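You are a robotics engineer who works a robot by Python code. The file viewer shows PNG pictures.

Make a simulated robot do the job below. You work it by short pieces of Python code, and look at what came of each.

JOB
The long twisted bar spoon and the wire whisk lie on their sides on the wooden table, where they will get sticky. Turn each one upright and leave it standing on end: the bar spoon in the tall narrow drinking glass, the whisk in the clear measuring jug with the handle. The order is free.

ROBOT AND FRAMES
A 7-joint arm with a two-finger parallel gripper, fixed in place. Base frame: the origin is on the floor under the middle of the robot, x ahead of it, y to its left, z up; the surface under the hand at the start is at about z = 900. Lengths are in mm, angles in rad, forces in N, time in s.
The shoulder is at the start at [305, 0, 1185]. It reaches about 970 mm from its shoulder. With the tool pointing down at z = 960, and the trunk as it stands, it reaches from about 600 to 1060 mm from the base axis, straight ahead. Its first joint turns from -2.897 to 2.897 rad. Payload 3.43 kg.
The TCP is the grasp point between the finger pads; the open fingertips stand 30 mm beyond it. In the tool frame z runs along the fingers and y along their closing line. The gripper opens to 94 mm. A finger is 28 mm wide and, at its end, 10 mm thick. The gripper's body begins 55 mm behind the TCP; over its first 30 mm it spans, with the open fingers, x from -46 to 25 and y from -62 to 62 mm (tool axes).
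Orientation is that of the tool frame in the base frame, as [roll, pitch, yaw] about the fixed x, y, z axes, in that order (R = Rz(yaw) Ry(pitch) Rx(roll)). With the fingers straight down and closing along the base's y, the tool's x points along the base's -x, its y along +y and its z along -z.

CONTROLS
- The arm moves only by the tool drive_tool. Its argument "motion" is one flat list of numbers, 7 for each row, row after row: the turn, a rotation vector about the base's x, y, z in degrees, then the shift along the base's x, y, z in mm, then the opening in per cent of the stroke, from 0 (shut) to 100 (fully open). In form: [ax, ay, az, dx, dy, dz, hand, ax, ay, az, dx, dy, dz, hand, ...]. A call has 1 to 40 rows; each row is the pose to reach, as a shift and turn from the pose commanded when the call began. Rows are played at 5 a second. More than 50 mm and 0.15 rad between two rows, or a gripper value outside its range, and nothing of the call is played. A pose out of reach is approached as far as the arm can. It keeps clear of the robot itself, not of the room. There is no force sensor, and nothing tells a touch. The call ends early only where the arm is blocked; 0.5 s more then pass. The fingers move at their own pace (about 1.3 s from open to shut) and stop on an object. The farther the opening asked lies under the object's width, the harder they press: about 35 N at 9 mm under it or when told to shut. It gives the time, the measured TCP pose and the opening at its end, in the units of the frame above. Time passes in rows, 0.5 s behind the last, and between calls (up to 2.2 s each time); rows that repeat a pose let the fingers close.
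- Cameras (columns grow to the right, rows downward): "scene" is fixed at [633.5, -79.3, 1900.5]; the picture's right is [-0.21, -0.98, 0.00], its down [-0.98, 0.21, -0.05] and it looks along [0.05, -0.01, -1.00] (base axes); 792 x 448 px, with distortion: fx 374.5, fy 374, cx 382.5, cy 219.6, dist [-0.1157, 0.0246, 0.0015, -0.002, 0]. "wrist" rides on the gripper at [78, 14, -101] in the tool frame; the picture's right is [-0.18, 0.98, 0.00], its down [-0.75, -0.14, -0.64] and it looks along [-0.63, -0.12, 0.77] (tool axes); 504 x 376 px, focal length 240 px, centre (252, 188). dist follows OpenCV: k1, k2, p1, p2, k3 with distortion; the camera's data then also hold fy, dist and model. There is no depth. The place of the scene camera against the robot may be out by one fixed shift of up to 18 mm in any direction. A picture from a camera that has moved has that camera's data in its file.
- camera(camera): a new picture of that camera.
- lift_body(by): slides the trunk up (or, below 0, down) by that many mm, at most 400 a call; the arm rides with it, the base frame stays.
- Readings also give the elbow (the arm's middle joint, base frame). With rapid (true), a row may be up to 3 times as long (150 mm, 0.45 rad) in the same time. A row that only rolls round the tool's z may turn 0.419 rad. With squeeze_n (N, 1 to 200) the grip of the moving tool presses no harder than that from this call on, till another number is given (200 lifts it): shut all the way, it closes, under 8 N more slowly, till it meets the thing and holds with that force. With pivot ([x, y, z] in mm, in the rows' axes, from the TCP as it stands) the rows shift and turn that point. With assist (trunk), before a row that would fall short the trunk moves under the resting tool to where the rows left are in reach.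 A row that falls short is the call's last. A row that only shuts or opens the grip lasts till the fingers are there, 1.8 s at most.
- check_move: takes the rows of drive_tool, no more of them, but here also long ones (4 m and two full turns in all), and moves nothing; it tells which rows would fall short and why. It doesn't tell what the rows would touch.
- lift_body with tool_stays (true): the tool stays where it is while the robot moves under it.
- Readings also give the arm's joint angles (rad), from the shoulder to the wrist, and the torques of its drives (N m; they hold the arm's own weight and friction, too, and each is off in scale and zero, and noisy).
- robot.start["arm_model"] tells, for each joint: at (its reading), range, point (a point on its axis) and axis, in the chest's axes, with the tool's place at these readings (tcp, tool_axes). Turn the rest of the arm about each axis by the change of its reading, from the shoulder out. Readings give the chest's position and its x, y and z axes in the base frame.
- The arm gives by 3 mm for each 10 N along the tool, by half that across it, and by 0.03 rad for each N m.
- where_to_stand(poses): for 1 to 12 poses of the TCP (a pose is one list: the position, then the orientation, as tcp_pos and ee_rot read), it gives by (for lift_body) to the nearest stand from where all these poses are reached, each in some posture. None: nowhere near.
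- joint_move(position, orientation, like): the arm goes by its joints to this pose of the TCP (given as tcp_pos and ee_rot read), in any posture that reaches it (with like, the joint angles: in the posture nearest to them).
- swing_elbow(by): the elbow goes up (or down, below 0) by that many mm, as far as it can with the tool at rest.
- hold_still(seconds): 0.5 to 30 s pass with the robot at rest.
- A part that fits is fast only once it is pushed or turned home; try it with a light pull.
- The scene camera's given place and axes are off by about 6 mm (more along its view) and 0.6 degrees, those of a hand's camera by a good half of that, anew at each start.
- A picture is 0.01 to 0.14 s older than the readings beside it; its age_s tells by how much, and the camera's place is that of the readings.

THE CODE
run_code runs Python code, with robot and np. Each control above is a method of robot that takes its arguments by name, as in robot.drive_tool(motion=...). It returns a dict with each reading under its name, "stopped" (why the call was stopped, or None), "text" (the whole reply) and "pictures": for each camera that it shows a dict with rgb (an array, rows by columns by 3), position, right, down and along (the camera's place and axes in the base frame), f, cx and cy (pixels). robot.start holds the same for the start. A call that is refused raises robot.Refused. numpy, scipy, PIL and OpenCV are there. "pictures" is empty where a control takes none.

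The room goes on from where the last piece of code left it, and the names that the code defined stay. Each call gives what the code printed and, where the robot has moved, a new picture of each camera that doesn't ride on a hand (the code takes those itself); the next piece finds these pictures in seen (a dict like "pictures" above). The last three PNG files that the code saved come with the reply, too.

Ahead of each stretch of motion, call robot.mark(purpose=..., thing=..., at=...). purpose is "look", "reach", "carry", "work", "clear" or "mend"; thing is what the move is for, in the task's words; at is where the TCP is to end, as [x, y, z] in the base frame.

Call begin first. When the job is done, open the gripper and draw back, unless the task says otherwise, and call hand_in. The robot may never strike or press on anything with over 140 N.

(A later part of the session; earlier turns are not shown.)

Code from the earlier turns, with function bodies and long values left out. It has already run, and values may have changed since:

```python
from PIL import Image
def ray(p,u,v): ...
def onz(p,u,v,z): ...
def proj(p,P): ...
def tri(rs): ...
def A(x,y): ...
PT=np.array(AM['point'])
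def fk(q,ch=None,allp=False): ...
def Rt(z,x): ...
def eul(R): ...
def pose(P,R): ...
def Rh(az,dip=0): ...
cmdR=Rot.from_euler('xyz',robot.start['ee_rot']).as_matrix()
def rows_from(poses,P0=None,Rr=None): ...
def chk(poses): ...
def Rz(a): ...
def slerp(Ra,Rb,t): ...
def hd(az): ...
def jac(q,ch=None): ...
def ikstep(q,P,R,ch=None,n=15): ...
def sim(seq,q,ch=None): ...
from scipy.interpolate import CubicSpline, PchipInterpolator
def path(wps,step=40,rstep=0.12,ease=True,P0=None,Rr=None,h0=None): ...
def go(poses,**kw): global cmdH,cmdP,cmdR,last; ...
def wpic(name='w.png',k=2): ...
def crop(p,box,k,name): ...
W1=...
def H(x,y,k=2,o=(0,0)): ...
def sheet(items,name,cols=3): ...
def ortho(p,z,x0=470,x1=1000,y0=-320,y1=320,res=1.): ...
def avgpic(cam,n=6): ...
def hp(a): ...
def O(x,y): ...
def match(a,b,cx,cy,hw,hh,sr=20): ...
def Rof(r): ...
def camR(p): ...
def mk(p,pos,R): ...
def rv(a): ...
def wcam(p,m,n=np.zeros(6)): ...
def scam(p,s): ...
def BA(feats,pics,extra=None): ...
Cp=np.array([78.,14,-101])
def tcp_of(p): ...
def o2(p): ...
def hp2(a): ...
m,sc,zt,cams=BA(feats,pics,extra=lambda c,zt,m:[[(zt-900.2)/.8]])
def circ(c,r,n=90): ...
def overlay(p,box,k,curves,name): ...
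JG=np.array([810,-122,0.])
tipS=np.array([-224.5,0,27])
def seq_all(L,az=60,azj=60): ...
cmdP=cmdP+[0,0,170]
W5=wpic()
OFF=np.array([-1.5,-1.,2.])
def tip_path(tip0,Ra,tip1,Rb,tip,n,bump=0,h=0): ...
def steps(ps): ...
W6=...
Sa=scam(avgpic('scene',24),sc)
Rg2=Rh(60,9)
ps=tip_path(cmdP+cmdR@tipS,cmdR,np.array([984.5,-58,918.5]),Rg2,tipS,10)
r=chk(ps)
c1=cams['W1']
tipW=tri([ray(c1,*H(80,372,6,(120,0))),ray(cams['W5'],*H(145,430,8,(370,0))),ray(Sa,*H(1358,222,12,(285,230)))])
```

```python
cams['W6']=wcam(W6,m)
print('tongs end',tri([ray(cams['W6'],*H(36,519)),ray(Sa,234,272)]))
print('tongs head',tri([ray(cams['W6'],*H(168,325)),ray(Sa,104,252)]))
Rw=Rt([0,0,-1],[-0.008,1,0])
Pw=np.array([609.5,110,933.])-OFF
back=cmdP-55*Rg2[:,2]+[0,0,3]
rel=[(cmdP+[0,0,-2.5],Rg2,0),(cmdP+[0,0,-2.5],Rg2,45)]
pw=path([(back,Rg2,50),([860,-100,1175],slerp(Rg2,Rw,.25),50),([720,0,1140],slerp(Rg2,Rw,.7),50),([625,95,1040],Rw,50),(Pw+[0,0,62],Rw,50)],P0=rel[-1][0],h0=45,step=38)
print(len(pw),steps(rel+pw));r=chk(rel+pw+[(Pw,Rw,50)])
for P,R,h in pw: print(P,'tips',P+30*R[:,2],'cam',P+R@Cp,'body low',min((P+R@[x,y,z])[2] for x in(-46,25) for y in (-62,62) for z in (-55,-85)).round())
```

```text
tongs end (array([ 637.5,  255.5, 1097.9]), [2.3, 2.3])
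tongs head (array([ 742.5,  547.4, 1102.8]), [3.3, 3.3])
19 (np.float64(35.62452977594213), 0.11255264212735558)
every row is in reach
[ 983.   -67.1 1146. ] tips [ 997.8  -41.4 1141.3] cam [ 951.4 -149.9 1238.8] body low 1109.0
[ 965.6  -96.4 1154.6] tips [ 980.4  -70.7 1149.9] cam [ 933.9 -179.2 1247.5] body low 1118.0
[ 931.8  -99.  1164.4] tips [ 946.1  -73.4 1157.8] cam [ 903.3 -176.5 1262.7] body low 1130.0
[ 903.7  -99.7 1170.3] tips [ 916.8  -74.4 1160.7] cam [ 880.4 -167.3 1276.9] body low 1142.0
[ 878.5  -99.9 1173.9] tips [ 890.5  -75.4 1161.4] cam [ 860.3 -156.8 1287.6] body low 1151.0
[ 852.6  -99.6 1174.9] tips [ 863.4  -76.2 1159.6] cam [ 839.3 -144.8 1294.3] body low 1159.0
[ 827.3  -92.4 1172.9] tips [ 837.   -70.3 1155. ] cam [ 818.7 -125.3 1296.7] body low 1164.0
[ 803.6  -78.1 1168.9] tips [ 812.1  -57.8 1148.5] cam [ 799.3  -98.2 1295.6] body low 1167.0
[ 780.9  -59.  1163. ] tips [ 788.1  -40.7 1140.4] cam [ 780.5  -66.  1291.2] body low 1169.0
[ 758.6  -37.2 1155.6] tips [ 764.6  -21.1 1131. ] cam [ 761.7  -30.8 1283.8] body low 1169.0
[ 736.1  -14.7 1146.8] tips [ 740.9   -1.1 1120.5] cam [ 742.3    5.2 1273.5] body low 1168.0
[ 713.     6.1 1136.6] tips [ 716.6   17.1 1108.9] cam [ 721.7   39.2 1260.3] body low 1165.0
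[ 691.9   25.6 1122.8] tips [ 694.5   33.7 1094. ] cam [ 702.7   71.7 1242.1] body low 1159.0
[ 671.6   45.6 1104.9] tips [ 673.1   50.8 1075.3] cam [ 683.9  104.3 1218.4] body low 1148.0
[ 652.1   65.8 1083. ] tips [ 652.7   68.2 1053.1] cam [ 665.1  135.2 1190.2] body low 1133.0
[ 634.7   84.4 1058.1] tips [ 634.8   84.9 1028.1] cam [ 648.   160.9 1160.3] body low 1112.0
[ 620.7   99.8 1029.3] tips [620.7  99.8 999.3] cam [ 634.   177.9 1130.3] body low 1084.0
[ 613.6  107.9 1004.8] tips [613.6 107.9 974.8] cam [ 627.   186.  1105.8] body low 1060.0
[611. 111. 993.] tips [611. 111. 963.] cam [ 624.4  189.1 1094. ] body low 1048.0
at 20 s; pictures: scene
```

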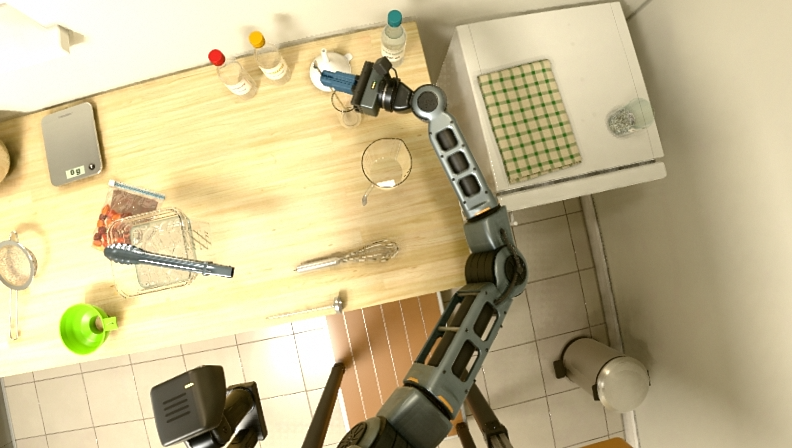

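```python
P7=cmdP+[0,0,-2.5]
robot.mark(purpose='clear',thing='bar spoon',at=[float(a) for a in back])
go([(P7,Rg2,0),(P7,Rg2,45),(P7-20*Rg2[:,2],Rg2,50),(P7-45*Rg2[:,2]+[0,0,2],Rg2,50),(back,Rg2,50)])
W8=wpic();S8=scam(avgpic('scene',8),sc);crop(S8,(290,20,400,140),10,'a.png')
```

```text
time: 22.2
tcp_pos: [957.7, -96.5, 1157.8]
ee_rot: [-3.097, -1.414, 1.0]
finger_gap: 47.0
joint angles: [1.114, 1.075, -1.337, 1.395, 2.307, -0.894, 1.859]
joint torques: [0.2, 23.04, 10.53, 5.92, 0.9, 0.12, 0.23]
elbow: [498.6, -306.8, 1171.2]
joints allow a turn about the tool's z of: [1.396, -5.061]
trunk travel left (down, up): [-470.0, 20.0]
chest position: [307.0, 0.3, 1352.8]
chest axes: [[1.0, 0.0, -0.0016], [0.0, 1.0, 0.0005], [0.0016, -0.0005, 1.0]]
err [-3.9  1.2  1.7] [ 0.2  0.3 -0.2]
at 22 s; pictures: scene, w.png, a.png
```

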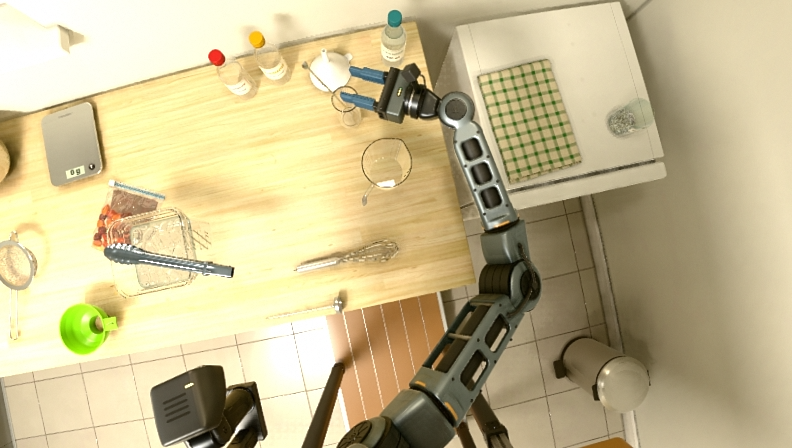

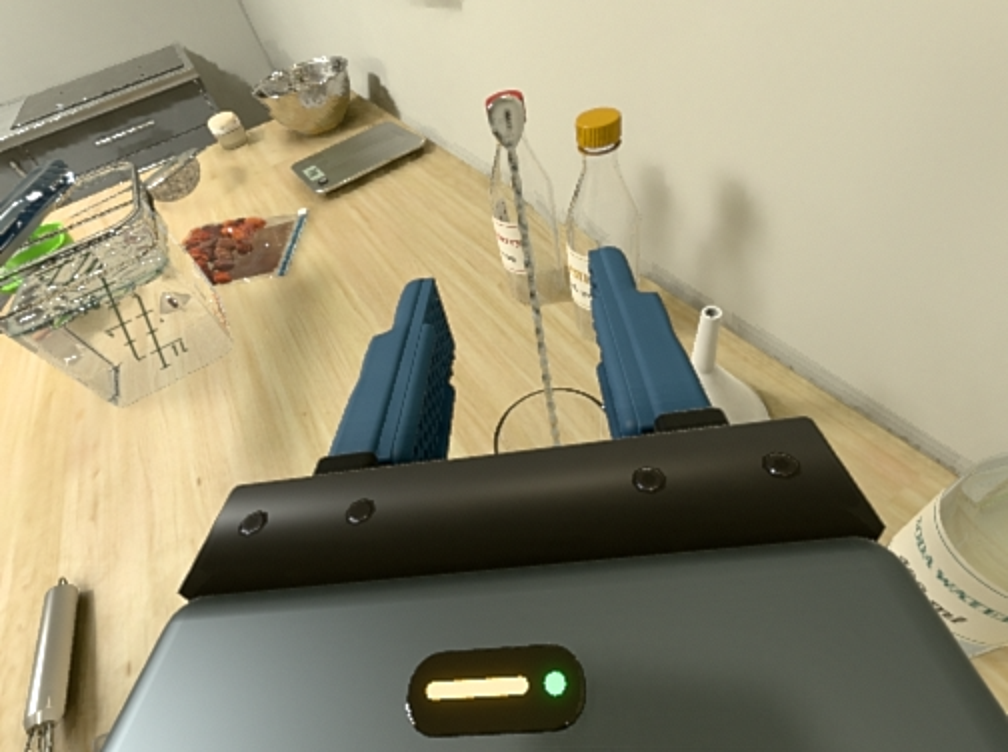

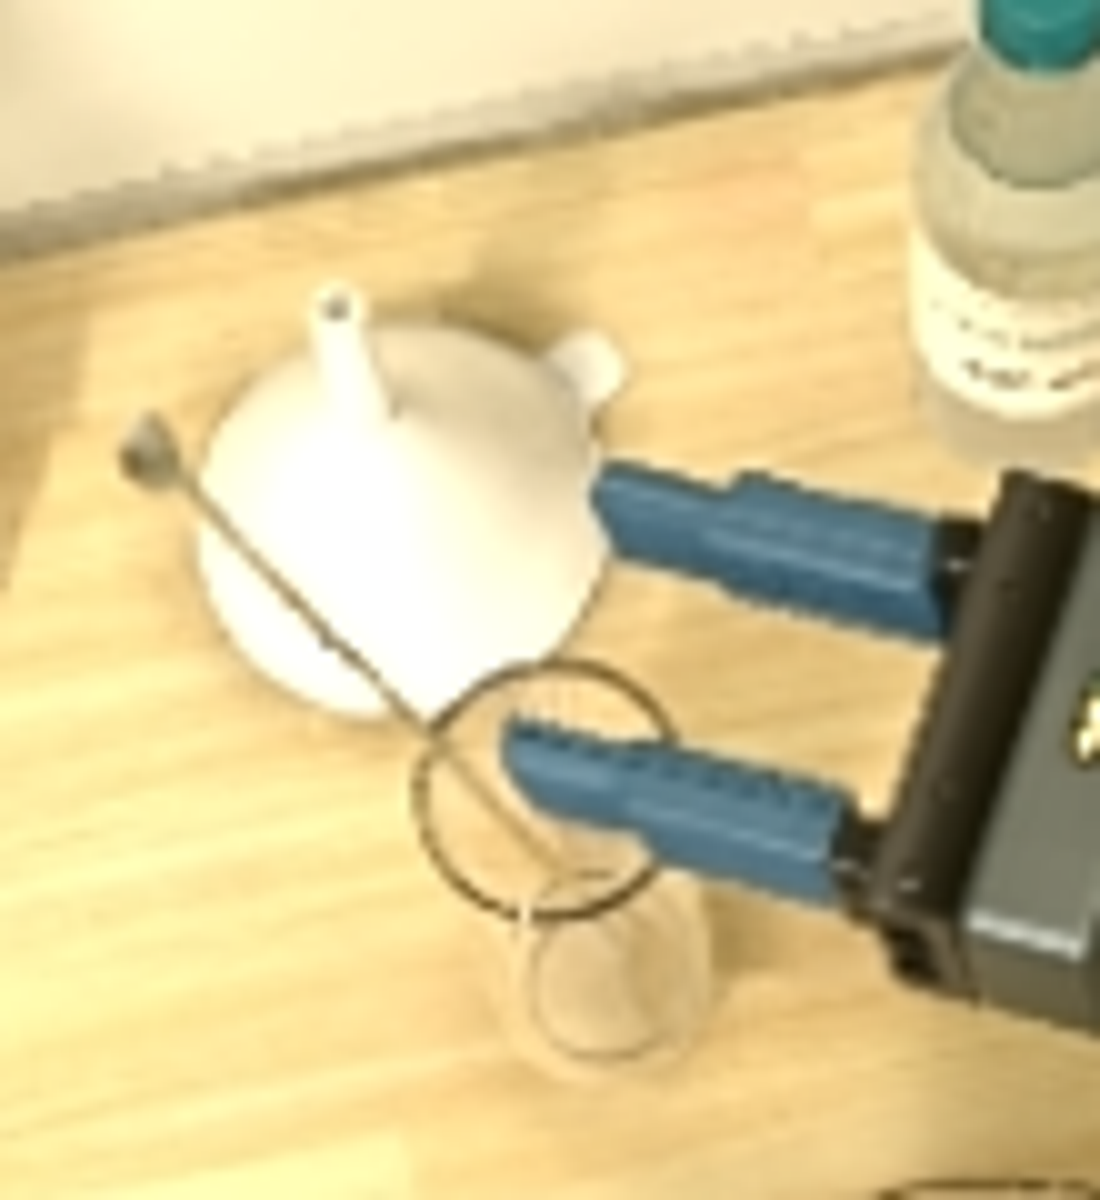

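```python
OFF=np.array([-2.,-0.5,2.])
Pw=np.array([609.5,100,933.])-OFF
pw=path([([860,-100,1175],slerp(Rg2,Rw,.25),50),([720,-10,1135],slerp(Rg2,Rw,.7),50),([626,82,1035],Rw,50),(Pw+[0,0,45],Rw,50)],step=38)
print(len(pw),steps(pw));r=chk(pw+[(Pw,Rw,50)])
if 'every row' in r['text']:
    robot.mark(purpose='reach',thing='wire whisk',at=[609.5,100,933.])
    r9=go(pw);W9=avgpic('wrist');c9=wcam(W9,m);print(tcp_of(W9)[0])
    overlay(c9,(0,0,504,376),3,[(np.array([[610-.012*(y-48)+dx,y,918-(y-48)*.065] for y in np.linspace(48,163,12) for dx in (-10.5,10.5)]),(255,0,0))],'w.png')
```

```text
17 (np.float64(36.50879229484075), 0.115355697526453)
every row is in reach
time: 27.3
tcp_pos: [608.8, 98.8, 979.4]
ee_rot: [-3.139, 0.0, 1.578]
finger_gap: 47.0
joint angles: [0.942, 0.988, -1.85, 2.372, 0.972, -1.81, 3.004]
joint torques: [0.49, 14.02, 7.84, 6.06, 0.02, -0.29, 0.26]
elbow: [528.9, -245.1, 1124.5]
joints allow a turn about the tool's z of: [0.175, -6.283]
trunk travel left (down, up): [-470.0, 20.0]
chest position: [306.8, 0.9, 1352.4]
chest axes: [[1.0, 0.0, -0.0014], [0.0, 1.0, 0.0001], [0.0014, -0.0001, 1.0]]
err [-2.7 -1.7  3.4] [-0.   0.1 -0. ]
[609.3  98.6 979.2]
at 27 s; pictures: scene, w.png
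```

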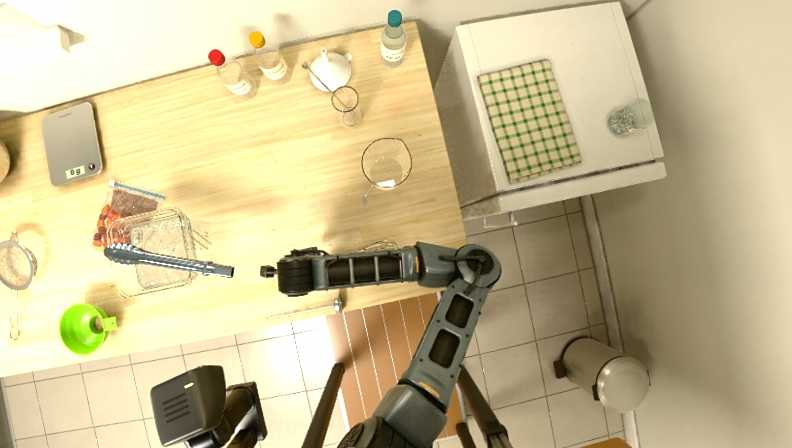

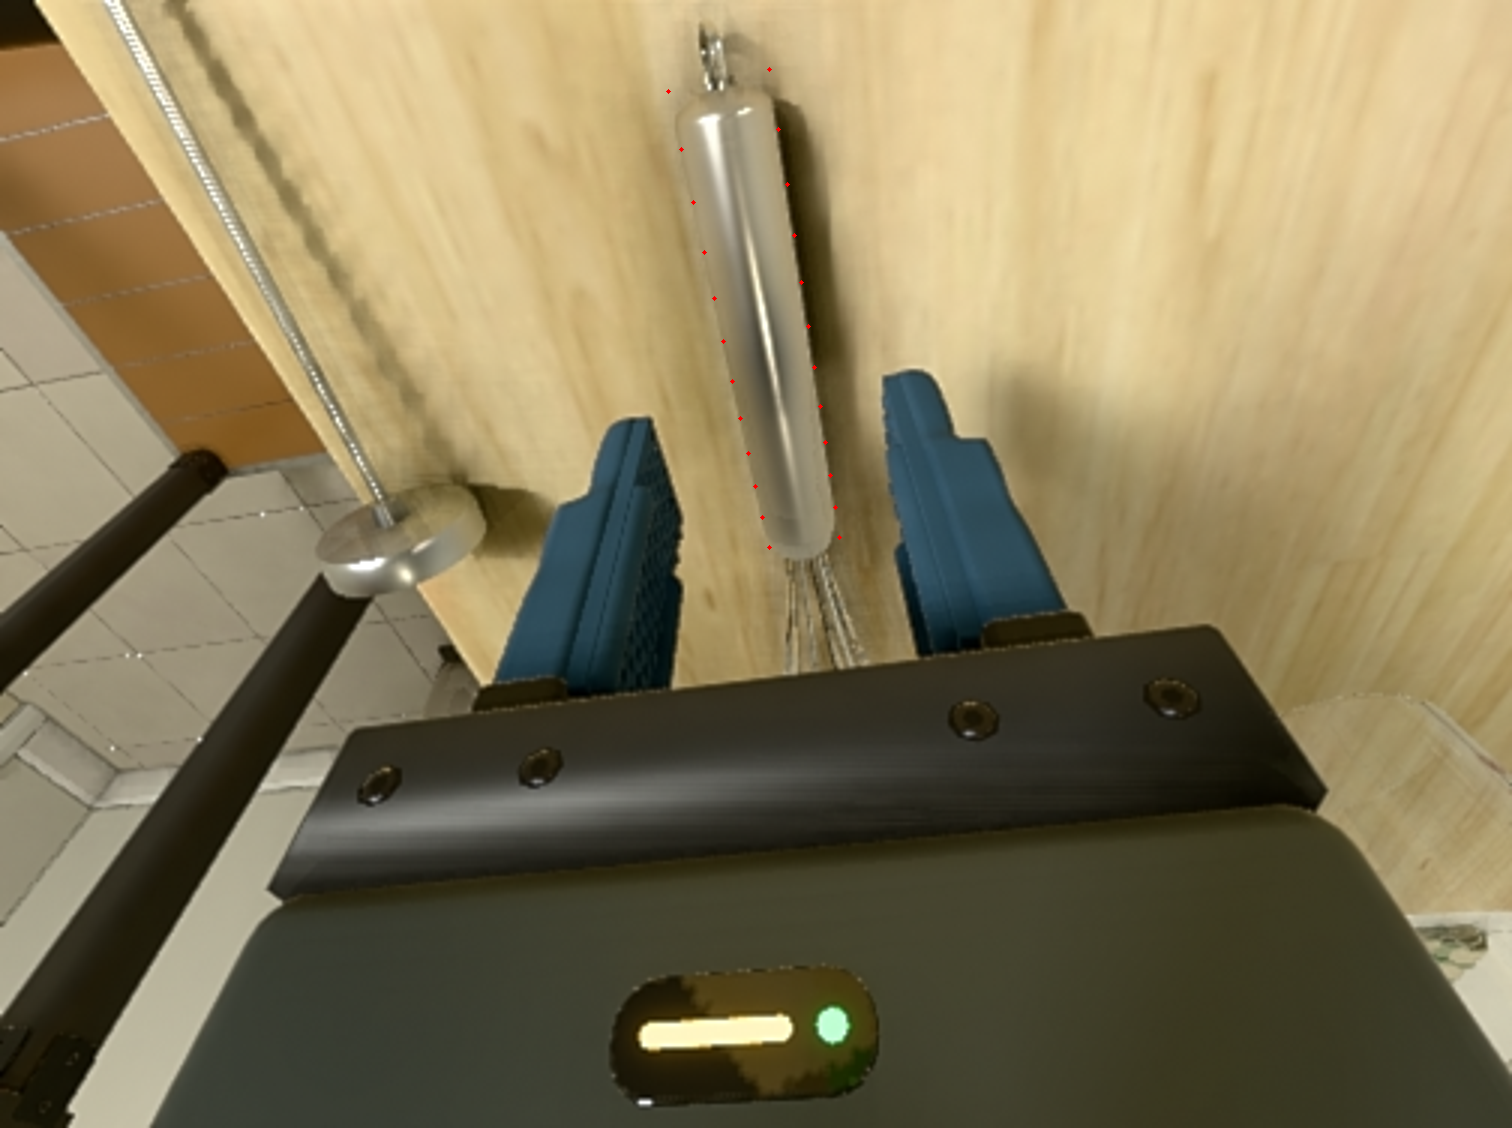

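```python
Pw=np.array([611.8,101,930.])
ps=[(cmdP+(Pw-cmdP)*t,Rw,h) for t,h in ((.35,48),(.72,44),(.93,40),(1,38))]+[(Pw,Rw,0)]
r=chk(ps)
if 'every row' in r['text']:
    r10=go(ps);W10=avgpic('wrist');c10=wcam(W10,m);print(tcp_of(W10)[0])
    overlay(c10,(0,0,504,376),3,[(np.array([[610-.012*(y-48)+dx,y,918-(y-48)*.065] for y in np.linspace(48,163,12) for dx in (-10.5,10.5)]),(255,0,0))],'w.png')
```

```text
every row is in reach
time: 28.8
tcp_pos: [608.3, 100.4, 933.1]
ee_rot: [-3.141, -0.005, 1.58]
finger_gap: 19.5
joint angles: [0.981, 0.955, -1.962, 2.299, 0.867, -1.719, 2.953]
joint torques: [0.28, 13.37, 7.09, 7.44, -0.07, -0.19, 0.24]
elbow: [515.2, -245.7, 1111.8]
joints allow a turn about the tool's z of: [0.349, -6.283]
trunk travel left (down, up): [-470.0, 20.0]
chest position: [306.5, -0.7, 1353.6]
chest axes: [[1.0, 0.0, -0.0014], [0.0, 1.0, 0.0001], [0.0014, -0.0001, 1.0]]
err [-3.5 -0.6  3.1] [0.3 0.  0.1]
[609.6 100.  933.5]
at 29 s; pictures: scene, w.png
```

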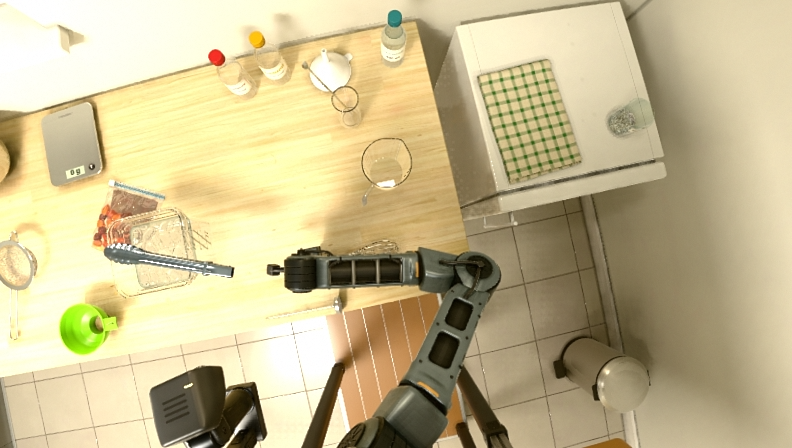

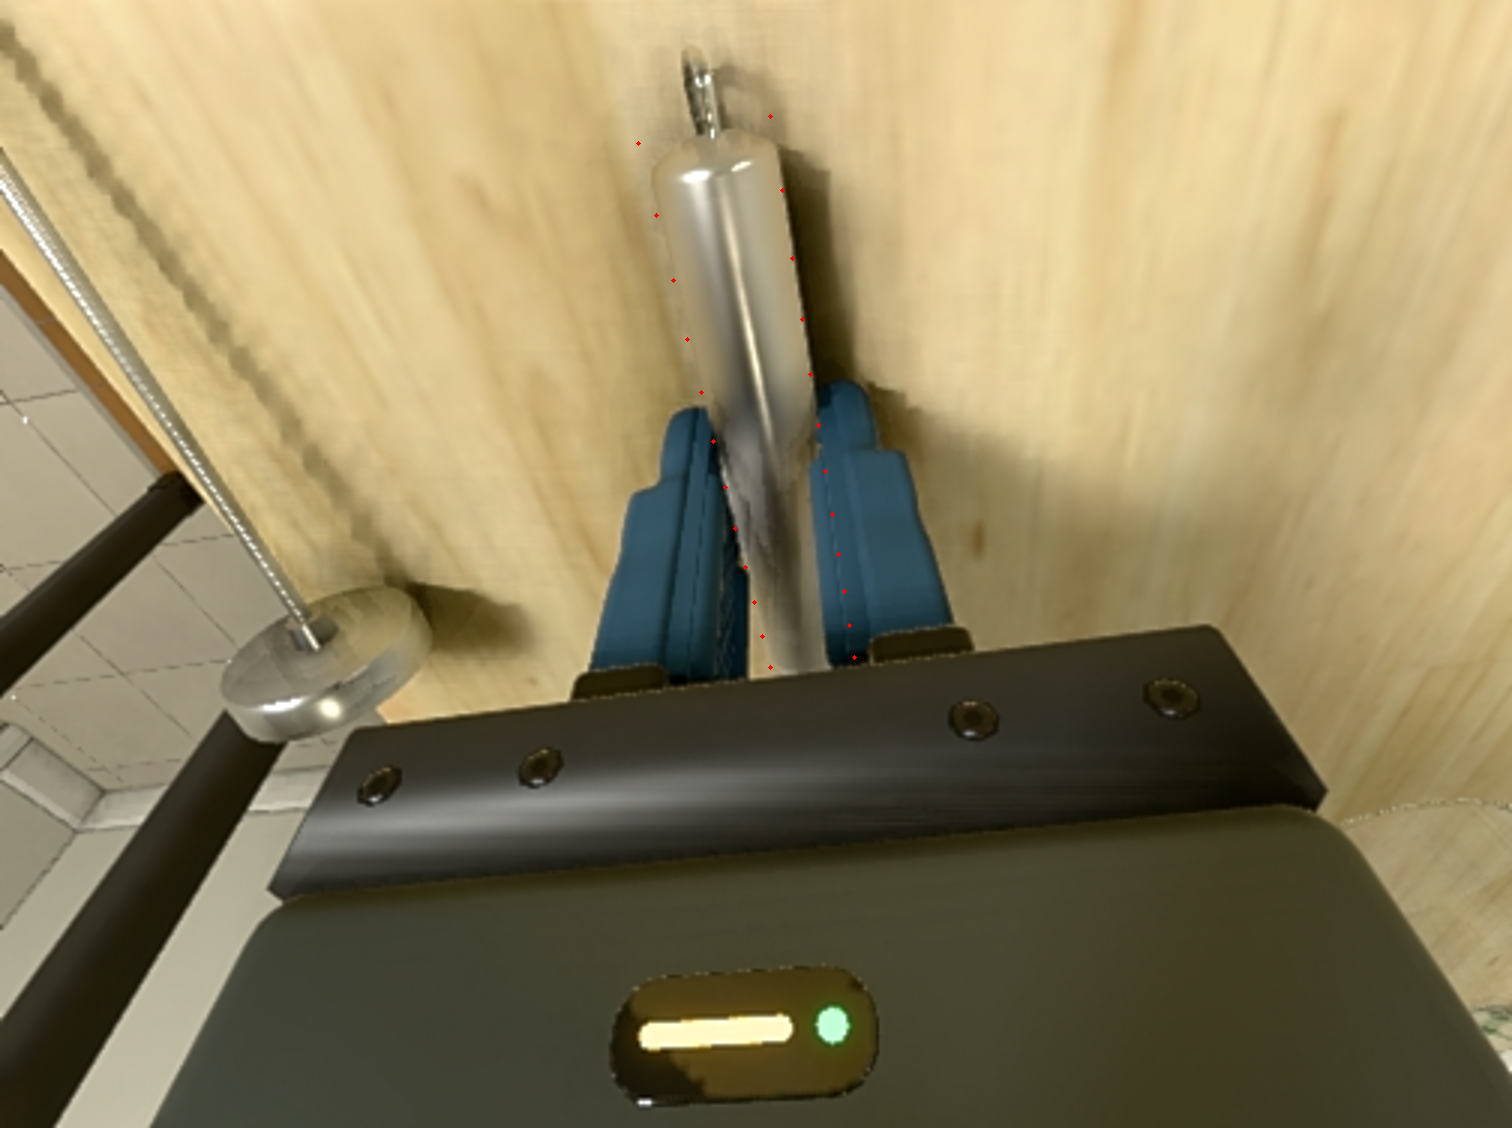

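```python
tipK=np.array([-211.,0,5]);axK=np.array([211,0,14.])/211.46
OFF=np.array([-2.5,-0.7,2.3])
Rj=Rh(70,0)
t0=cmdP+cmdR@tipK
key_t=[0,.16,.45,.75,1]
key_p=np.array([t0,t0+[2,-8,55],[650,-125,1062],[745,-124,1094],JG+[0,0,1078]-OFF])
key_r=[0,.02,.35,.78,1]
fp=PchipInterpolator(key_t,key_p);fr=PchipInterpolator(key_t,key_r)
n=22;ts=np.linspace(0,1,n+1)[1:];ts=0.6*ts+0.4*(ts*ts*(3-2*ts))
ps=[]
for t in ts:
    R=slerp(cmdR,Rj,float(fr(t)));ps.append((fp(t)-R@tipK,R,0))
print(steps(ps));r=chk(ps)
q=np.array(r10['joint angles']);ch=np.array(r10['chest position'])
for P,R,h in ps:
    q,e=ikstep(q,P,R,ch,20);pts=fk(q,ch,True)[2]
    ball=P+R@(tipK+33*axK)
    fa=np.linspace(pts[3],pts[5],30);rim=circ(JG+[0,0,1048],58)
    print(P,'ball',ball,'ball-rim %.0f'%(np.linalg.norm(rim-ball,axis=1).min()-30),'cam',P+R@Cp,'elb',pts[3],'forearm-rim %.0f'%np.linalg.norm(fa[:,None]-rim[None],axis=2).min(),'e %.3f'%e)
```

```text
(np.float64(40.36951956462883), 0.13535236208740614)
every row is in reach
[611.9  99.3 941.1] ball [613.3 -78.8 933.6] ball-rim 153 cam [ 625.3  177.2 1042.2] elb [ 517.9 -246.3 1113.1] forearm-rim 208 e 0.000
[612.4  97.3 954.2] ball [613.6 -80.7 945.9] ball-rim 145 cam [ 625.8  174.8 1055.6] elb [ 518.  -247.8 1114.7] forearm-rim 211 e 0.000
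[613.2  95.3 969.1] ball [614.2 -82.6 959.4] ball-rim 137 cam [ 626.6  171.9 1071.2] elb [ 518.1 -249.4 1116.5] forearm-rim 214 e 0.000
[614.4  93.4 985.4] ball [615.1 -84.4 973.6] ball-rim 129 cam [ 627.7  168.8 1088.4] elb [ 518.4 -250.9 1118.4] forearm-rim 217 e 0.000
[ 616.5   91.5 1004.3] ball [616.5 -86.  988.6] ball-rim 121 cam [ 629.7  164.6 1109.1] elb [ 518.7 -253.1 1121. ] forearm-rim 221 e 0.000
[ 621.7   88.7 1031.7] ball [ 620.1  -87.6 1006.1] ball-rim 111 cam [ 634.6  155.7 1140.5] elb [ 517.7 -260.4 1128.2] forearm-rim 229 e 0.000
[ 629.6   84.  1066. ] ball [ 625.8  -89.5 1025.1] ball-rim 101 cam [ 641.8  141.  1180.3] elb [ 514.7 -273.7 1141.2] forearm-rim 241 e 0.000
[ 639.5   76.3 1103.9] ball [ 633.2  -91.5 1044.3] ball-rim 91 cam [ 650.4  120.3 1224. ] elb [ 508.  -293.9 1162.5] forearm-rim 260 e 0.000
[ 650.3   65.7 1141.3] ball [ 642.   -93.7 1062. ] ball-rim 83 cam [ 659.5   94.8 1266. ] elb [ 494.4 -317.9 1188.3] forearm-rim 284 e 0.000
[ 661.3   53.2 1173.7] ball [ 651.4  -95.7 1076.3] ball-rim 77 cam [ 668.4   67.6 1301.1] elb [ 476.2 -331.8 1195.8] forearm-rim 301 e 0.000
[ 674.2   38.9 1202.1] ball [ 663.5  -97.6 1088.1] ball-rim 69 cam [ 678.9   38.4 1330.4] elb [ 459.6 -337.5 1190.7] forearm-rim 311 e 0.000
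[ 690.9   20.5 1230.3] ball [ 679.9 -100.1 1099.5] ball-rim 60 cam [ 692.6    3.5 1357.6] elb [ 445.7 -338.7 1181. ] forearm-rim 316 e 0.000
[ 709.2   -0.9 1255.3] ball [ 698.8 -103.1 1109.6] ball-rim 52 cam [ 707.5  -34.4 1379.2] elb [ 435.8 -336.7 1169.7] forearm-rim 318 e 0.000
[ 727.3  -23.2 1275. ] ball [ 718.  -106.2 1117.5] ball-rim 48 cam [ 722.1  -71.8 1393.7] elb [ 430.2 -332.1 1158. ] forearm-rim 317 e 0.000
[ 743.6  -44.2 1288.4] ball [ 735.9 -109.1 1122.6] ball-rim 47 cam [ 735.  -105.5 1400.9] elb [ 427.8 -326.1 1146.9] forearm-rim 312 e 0.000
[ 756.9  -61.9 1295.5] ball [ 751.  -111.6 1124.5] ball-rim 47 cam [ 745.6 -132.8 1402. ] elb [ 427.2 -320.  1137.2] forearm-rim 306 e 0.000
[ 768.6  -77.2 1298.8] ball [ 764.3 -113.6 1124.4] ball-rim 47 cam [ 754.9 -155.9 1399.4] elb [ 427.5 -313.7 1128.5] forearm-rim 299 e 0.000
[ 779.1  -90.8 1299.5] ball [ 776.5 -115.3 1123. ] ball-rim 49 cam [ 763.3 -175.9 1394.3] elb [ 428.5 -307.6 1120.8] forearm-rim 292 e 0.000
[ 788.6 -102.5 1298. ] ball [ 787.5 -116.7 1120.3] ball-rim 50 cam [ 770.9 -192.7 1387.6] elb [ 429.9 -301.7 1114. ] forearm-rim 284 e 0.000
[ 797.  -112.2 1295. ] ball [ 797.4 -117.8 1116.9] ball-rim 52 cam [ 777.9 -206.4 1380. ] elb [ 431.6 -296.4 1108.4] forearm-rim 276 e 0.000
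[ 804.5 -120.  1291. ] ball [ 805.9 -118.7 1112.8] ball-rim 54 cam [ 784.  -217.3 1372.2] elb [ 433.4 -291.6 1103.7] forearm-rim 269 e 0.000
[ 810.8 -126.  1286.7] ball [ 813.2 -119.2 1108.6] ball-rim 51 cam [ 789.4 -225.7 1364.7] elb [ 435.2 -287.6 1100.1] forearm-rim 263 e 0.000
at 29 s; pictures: scene
```

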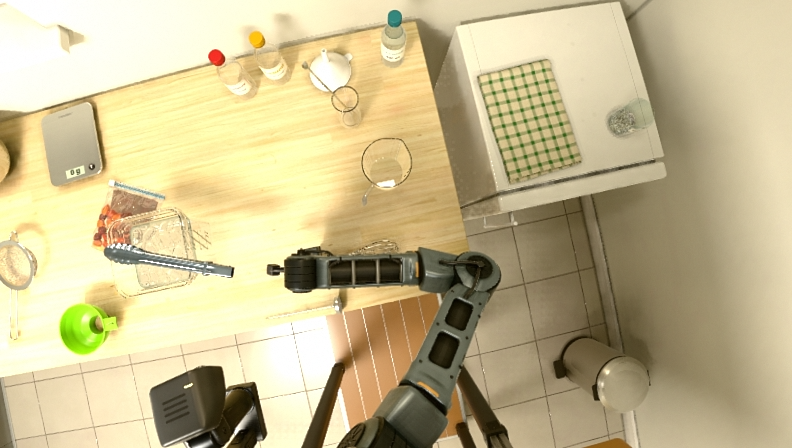

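```python
robot.mark(purpose='carry',thing='wire whisk',at=[826,-78,1110])
r11=go(ps);W11=avgpic('wrist');Image.fromarray(W11['rgb']).resize((1512,1128),Image.BICUBIC).save('w.png')
S11=scam(avgpic('scene',8),sc)
Pn=(np.array(r11['tcp_pos'])+tcp_of(W11)[0])/2;Rn=Rof(r11);print(Pn,Pn+Rn@tipK)
overlay(S11,(330,90,440,210),10,[(np.array([Pn+Rn@(tipK+s*axK) for s in np.linspace(0,274,12)]),(255,0,0)),(circ(Pn+Rn@(tipK+45*axK),27,24),(0,0,255))],'a.png')
```

```text
time: 34.5
tcp_pos: [809.9, -125.4, 1290.0]
ee_rot: [-1.748, -1.564, -0.173]
finger_gap: 19.4
joint angles: [1.169, 0.771, -0.761, 1.78, 2.08, -1.375, 2.29]
joint torques: [0.45, 19.97, 6.24, 7.13, 1.03, 0.83, 0.15]
elbow: [444.6, -270.4, 1088.3]
joints allow a turn about the tool's z of: [1.222, -5.411]
trunk travel left (down, up): [-470.0, 20.0]
chest position: [307.8, -0.5, 1355.3]
chest axes: [[1.0, 0.0, -0.0015], [0.0, 1.0, 0.0005], [0.0015, -0.0005, 1.0]]
err [-0.9  0.6  3.3] [ 0.1  0.4 -0.1]
[ 810.1 -126.5 1289. ] [ 810.4 -121.5 1078. ]
at 35 s; pictures: scene, w.png, a.png
```

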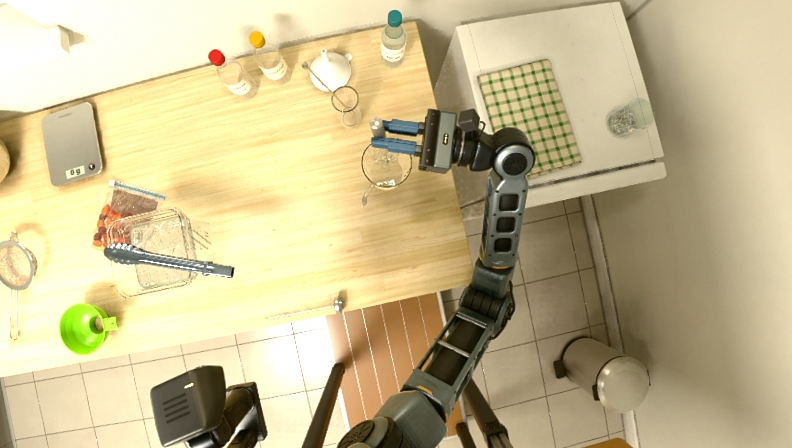

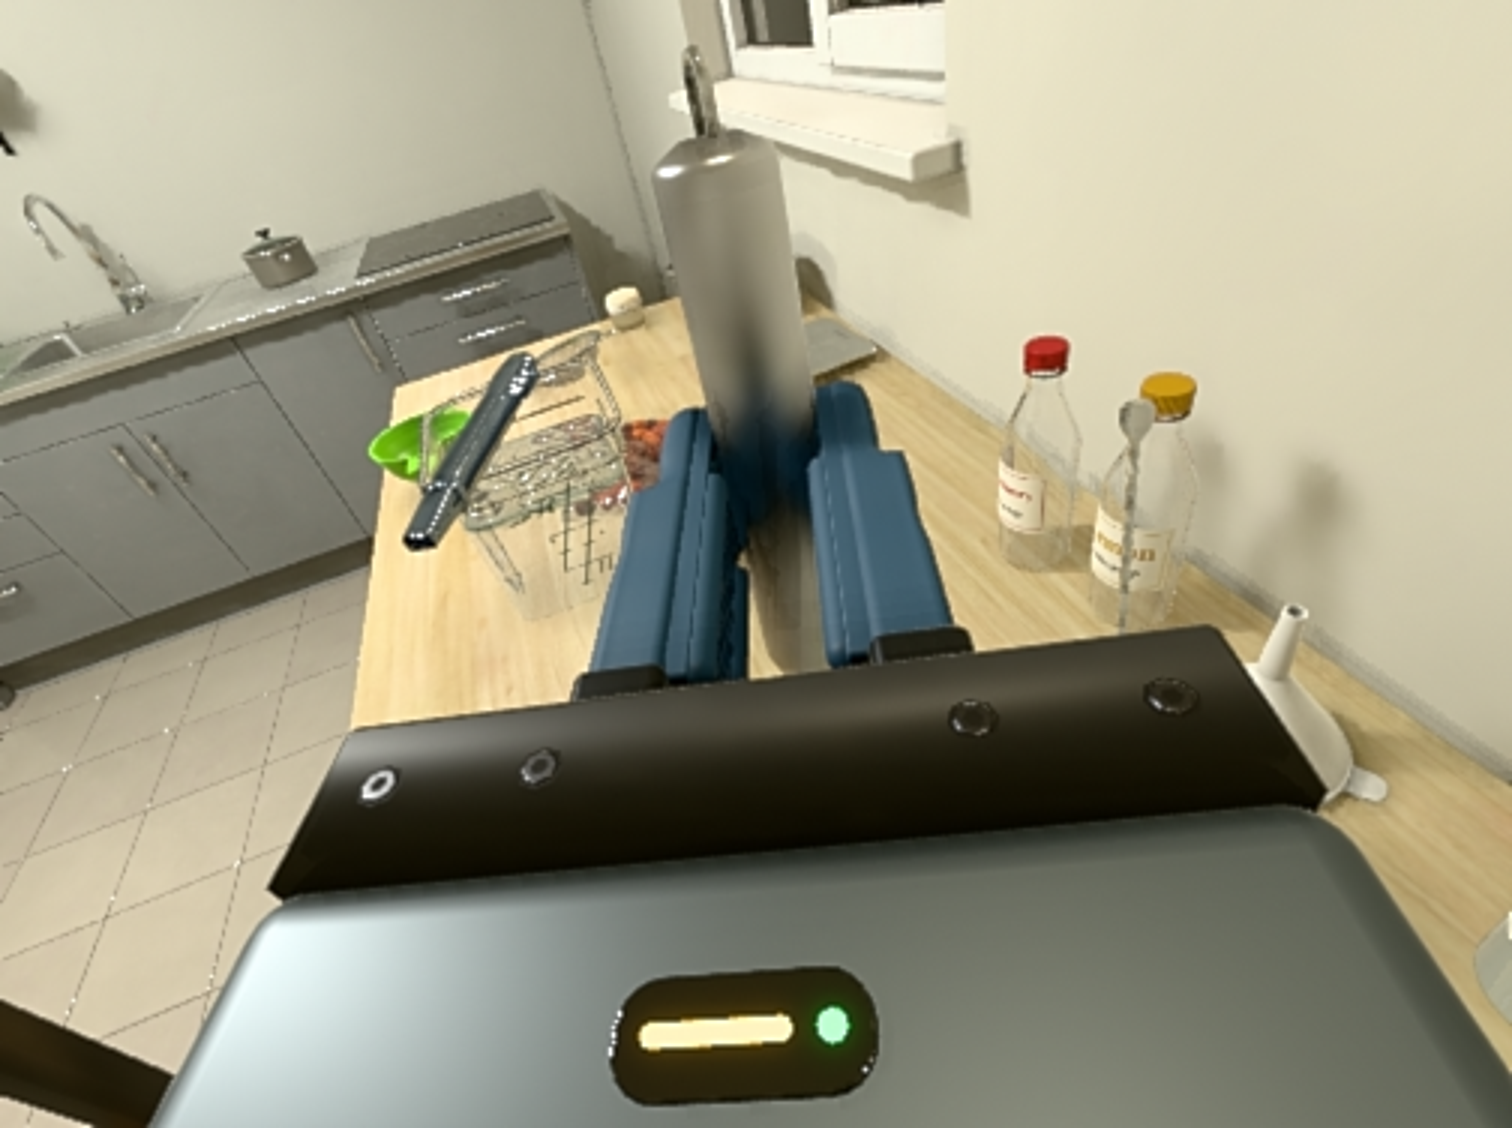

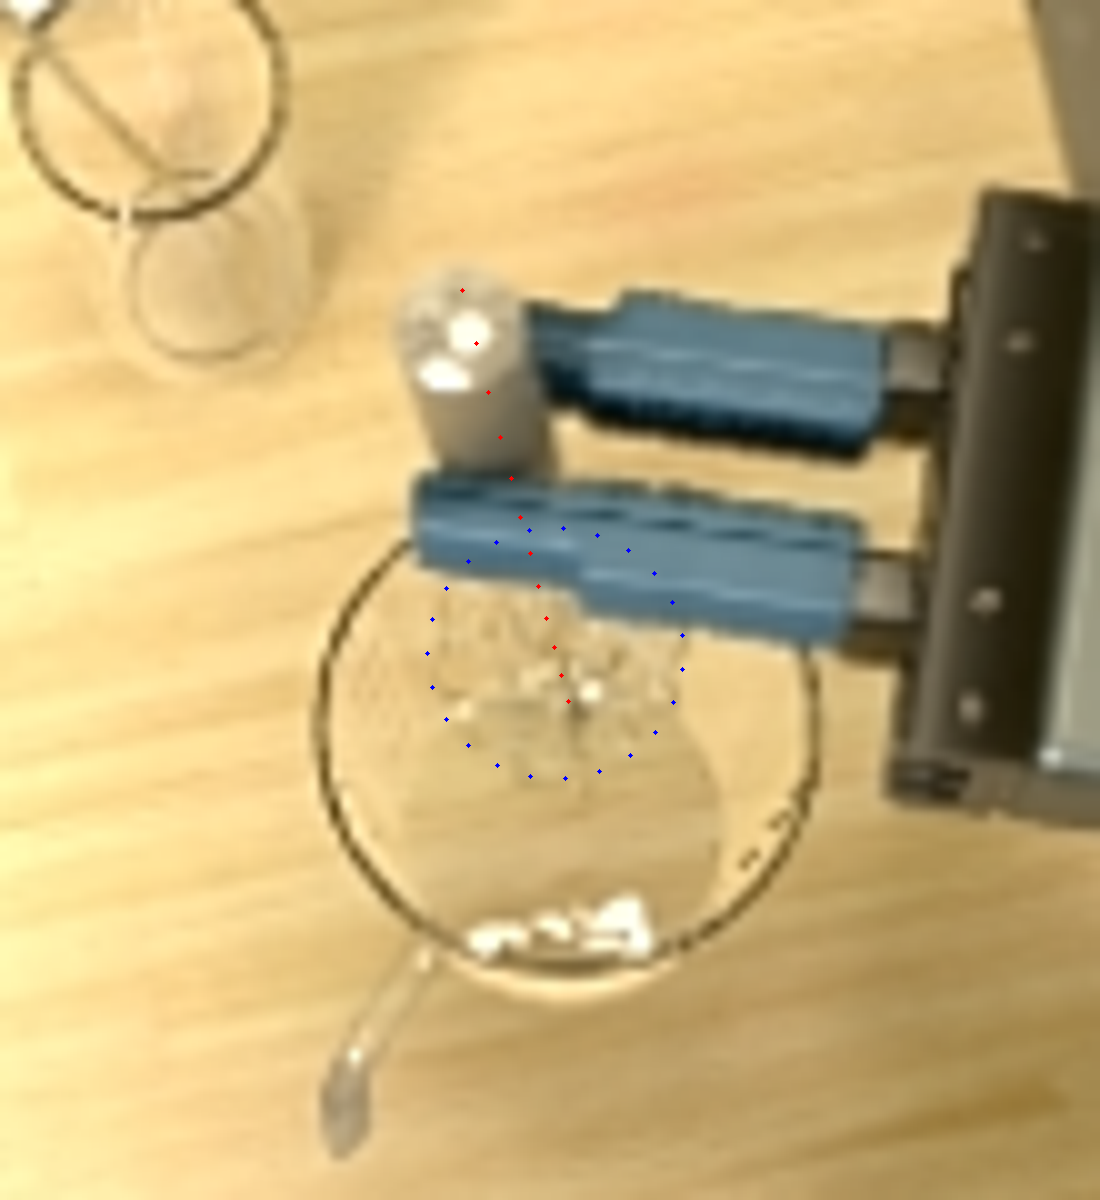

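```python
Rj2=Rh(70,12)
OFF=np.array([-2.2,-0.3,2.3])
ps=tip_path(cmdP+cmdR@tipK,cmdR,JG+[0,0,907]-OFF,Rj2,tipK,11)
print(steps(ps));r=chk(ps)
ch=np.array(r11['chest position']);sh=PT[1]+ch
wr=ps[-1][0]-205*Rj2[:,2];d=np.linalg.norm(wr-sh);u=(wr-sh)/d;a_=(404.7**2-359.4**2+d*d)/(2*d);rr=np.sqrt(404.7**2-a_**2)
dn=np.array([0,0,-1.]);dn-=u*(dn@u);dn/=np.linalg.norm(dn);low=sh+a_*u+rr*dn;print('wrist',wr,'lowest possible elbow',low)
q=sim([ps[5],ps[-1]],np.array(r11['joint angles']),ch)
```

```text
(np.float64(20.41335841974442), 0.02376060559439311)
every row is in reach
wrist [ 756.9 -273.5 1154.8] lowest possible elbow [ 477.3 -104.7 1004.8]
[ 819.  -103.1 1190.6] 1.19 0.66 -0.87 1.74 1.92 -1.43 2.16 elb [ 432.8 -238.2 1054. ] wr [ 749.4 -294.4 1214.5] e 0.000
[ 825.5  -85.1 1112.1] 1.20 0.59 -0.95 1.69 1.80 -1.45 2.05 elb [ 423.2 -216.4 1034.4] wr [ 756.9 -273.5 1154.8] e 0.000
at 35 s; pictures: scene
```

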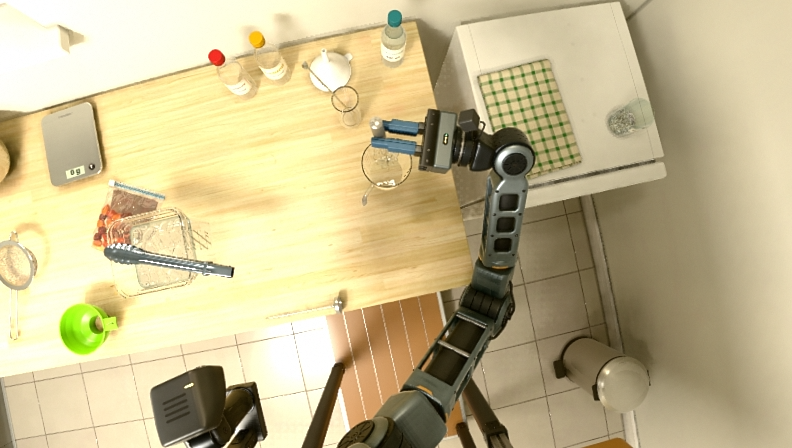

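```python
r12=go(ps);W12=avgpic('wrist');Image.fromarray(W12['rgb']).resize((1512,1128),Image.BICUBIC).save('w.png')
S12=scam(avgpic('scene',8),sc)
Pn=(np.array(r12['tcp_pos'])+tcp_of(W12)[0])/2;Rn=Rof(r12);print(Pn,Pn+Rn@tipK)
overlay(S12,(330,90,440,210),10,[(np.array([Pn+Rn@(tipK+s*axK) for s in np.linspace(0,274,12)]),(255,0,0)),(circ(JG+[0,0,1048],56.8,40),(0,0,255))],'a.png')
```

```text
time: 37.1
tcp_pos: [823.2, -84.3, 1113.9]
ee_rot: [3.14, -1.361, 1.224]
finger_gap: 19.4
joint angles: [1.21, 0.59, -0.942, 1.709, 1.799, -1.454, 2.066]
joint torques: [1.08, 16.71, 4.86, 6.87, 0.26, -0.04, 0.21]
elbow: [424.0, -214.5, 1036.5]
joints allow a turn about the tool's z of: [0.873, -5.061]
trunk travel left (down, up): [-470.0, 20.0]
chest position: [307.6, -0.2, 1354.9]
chest axes: [[1.0, 0.0, -0.0013], [0.0, 1.0, 0.0003], [0.0013, -0.0003, 1.0]]
err [-2.3  0.8  1.8] [-0. -0.  0.]
[ 823.2  -84.8 1113.8] [ 810.  -121.5  906.4]
at 37 s; pictures: scene, w.png, a.png
```

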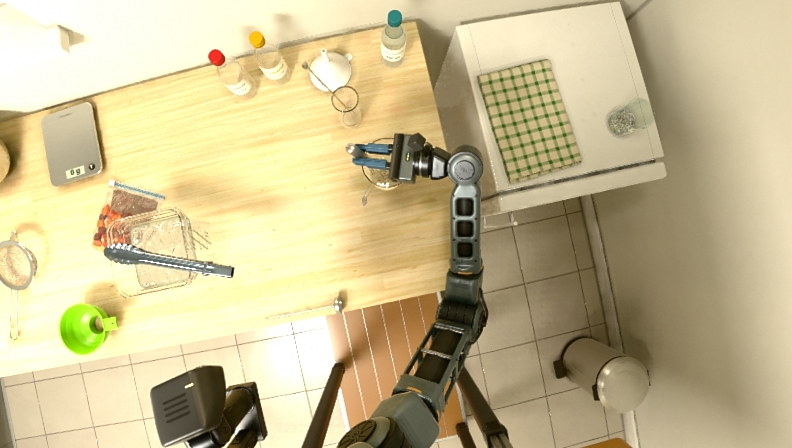

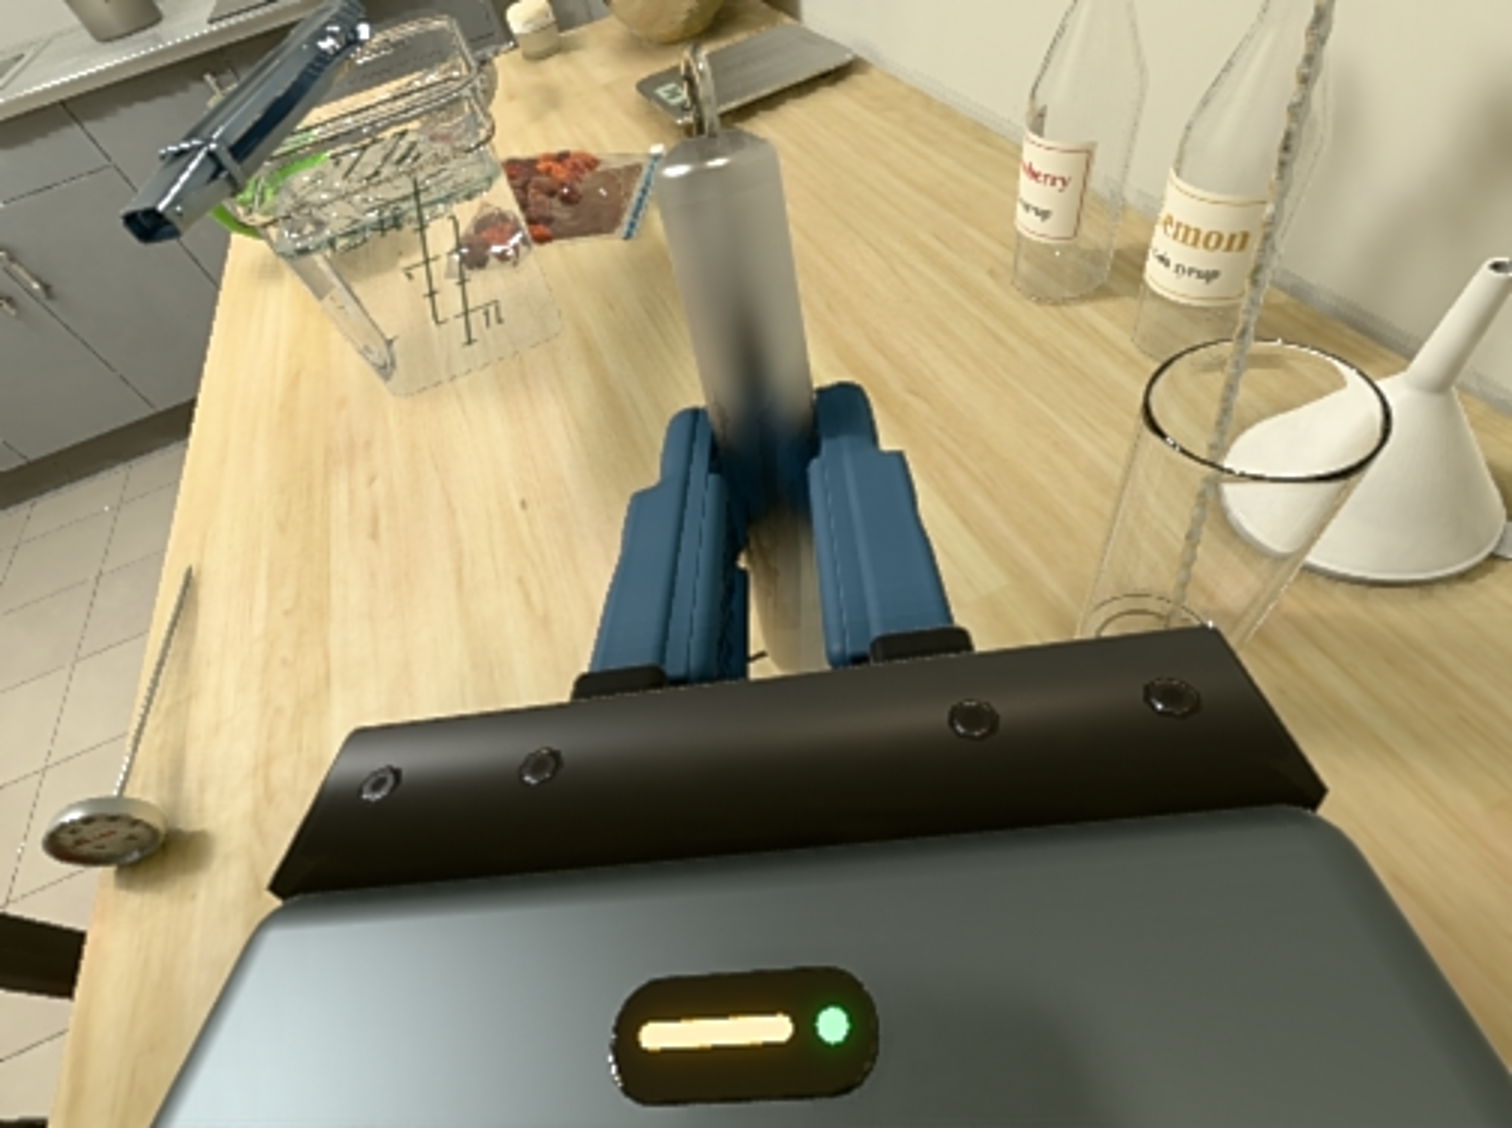

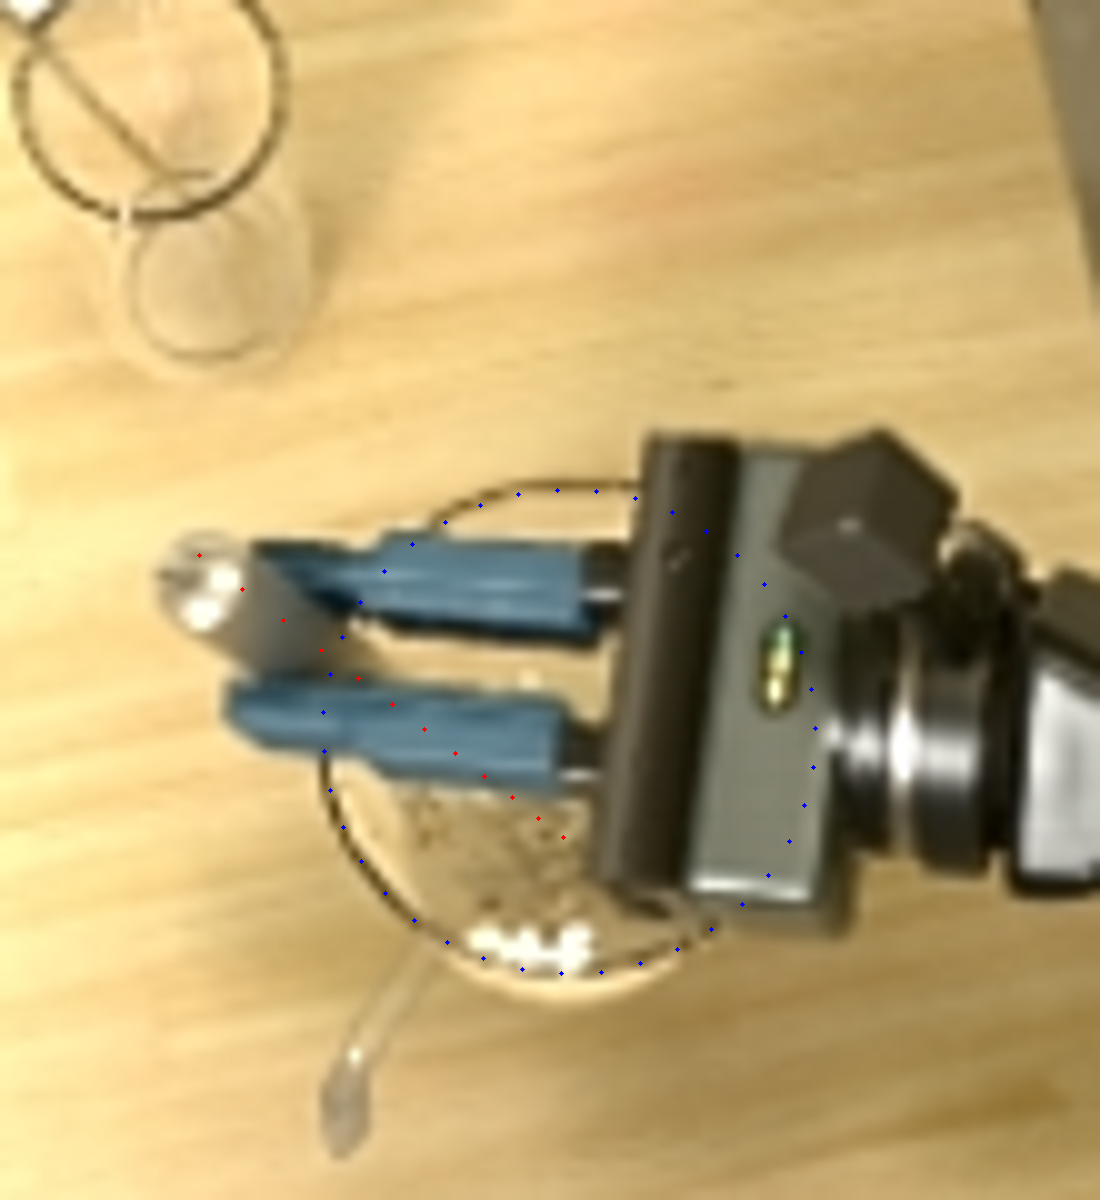

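```python
P=cmdP.copy();zb=-Rj2[:,2];end=P+120*zb+[0,0,35]
ps=[(P,Rj2,55)]+[(P+d*zb+[0,0,u],Rj2,h) for d,u,h in ((15,0,70),(45,3,85),(80,14,100),(108,28,100),(120,35,100))]
r=chk(ps)
if 'every row' in r['text']:
    robot.mark(purpose='clear',thing='wire whisk',at=[float(a) for a in end])
    r13=go(ps);W13=avgpic('wrist');Image.fromarray(W13['rgb']).resize((1512,1128),Image.BICUBIC).save('w.png')
    S13=scam(avgpic('scene',8),sc)
    overlay(S13,(290,40,440,215),7,[(circ(JG+[0,0,1048],56.8,40),(0,0,255))],'a.png')
```

```text
every row is in reach
time: 39.4
tcp_pos: [783.0, -193.9, 1175.5]
ee_rot: [-3.123, -1.36, 1.204]
finger_gap: 94.0
joint angles: [1.312, 0.726, -0.841, 1.646, 1.962, -1.62, 2.094]
joint torques: [0.55, 19.86, 5.78, 6.86, 0.97, 0.48, 0.18]
elbow: [404.6, -269.8, 1072.3]
joints allow a turn about the tool's z of: [1.396, -5.061]
trunk travel left (down, up): [-470.0, 20.0]
chest position: [307.7, -0.5, 1355.2]
chest axes: [[1.0, 0.0, -0.0014], [0.0, 1.0, 0.0006], [0.0014, -0.0006, 1.0]]
err [-2.4  1.5  3.4] [0.  0.2 0. ]
at 39 s; pictures: scene, w.png, a.png
```

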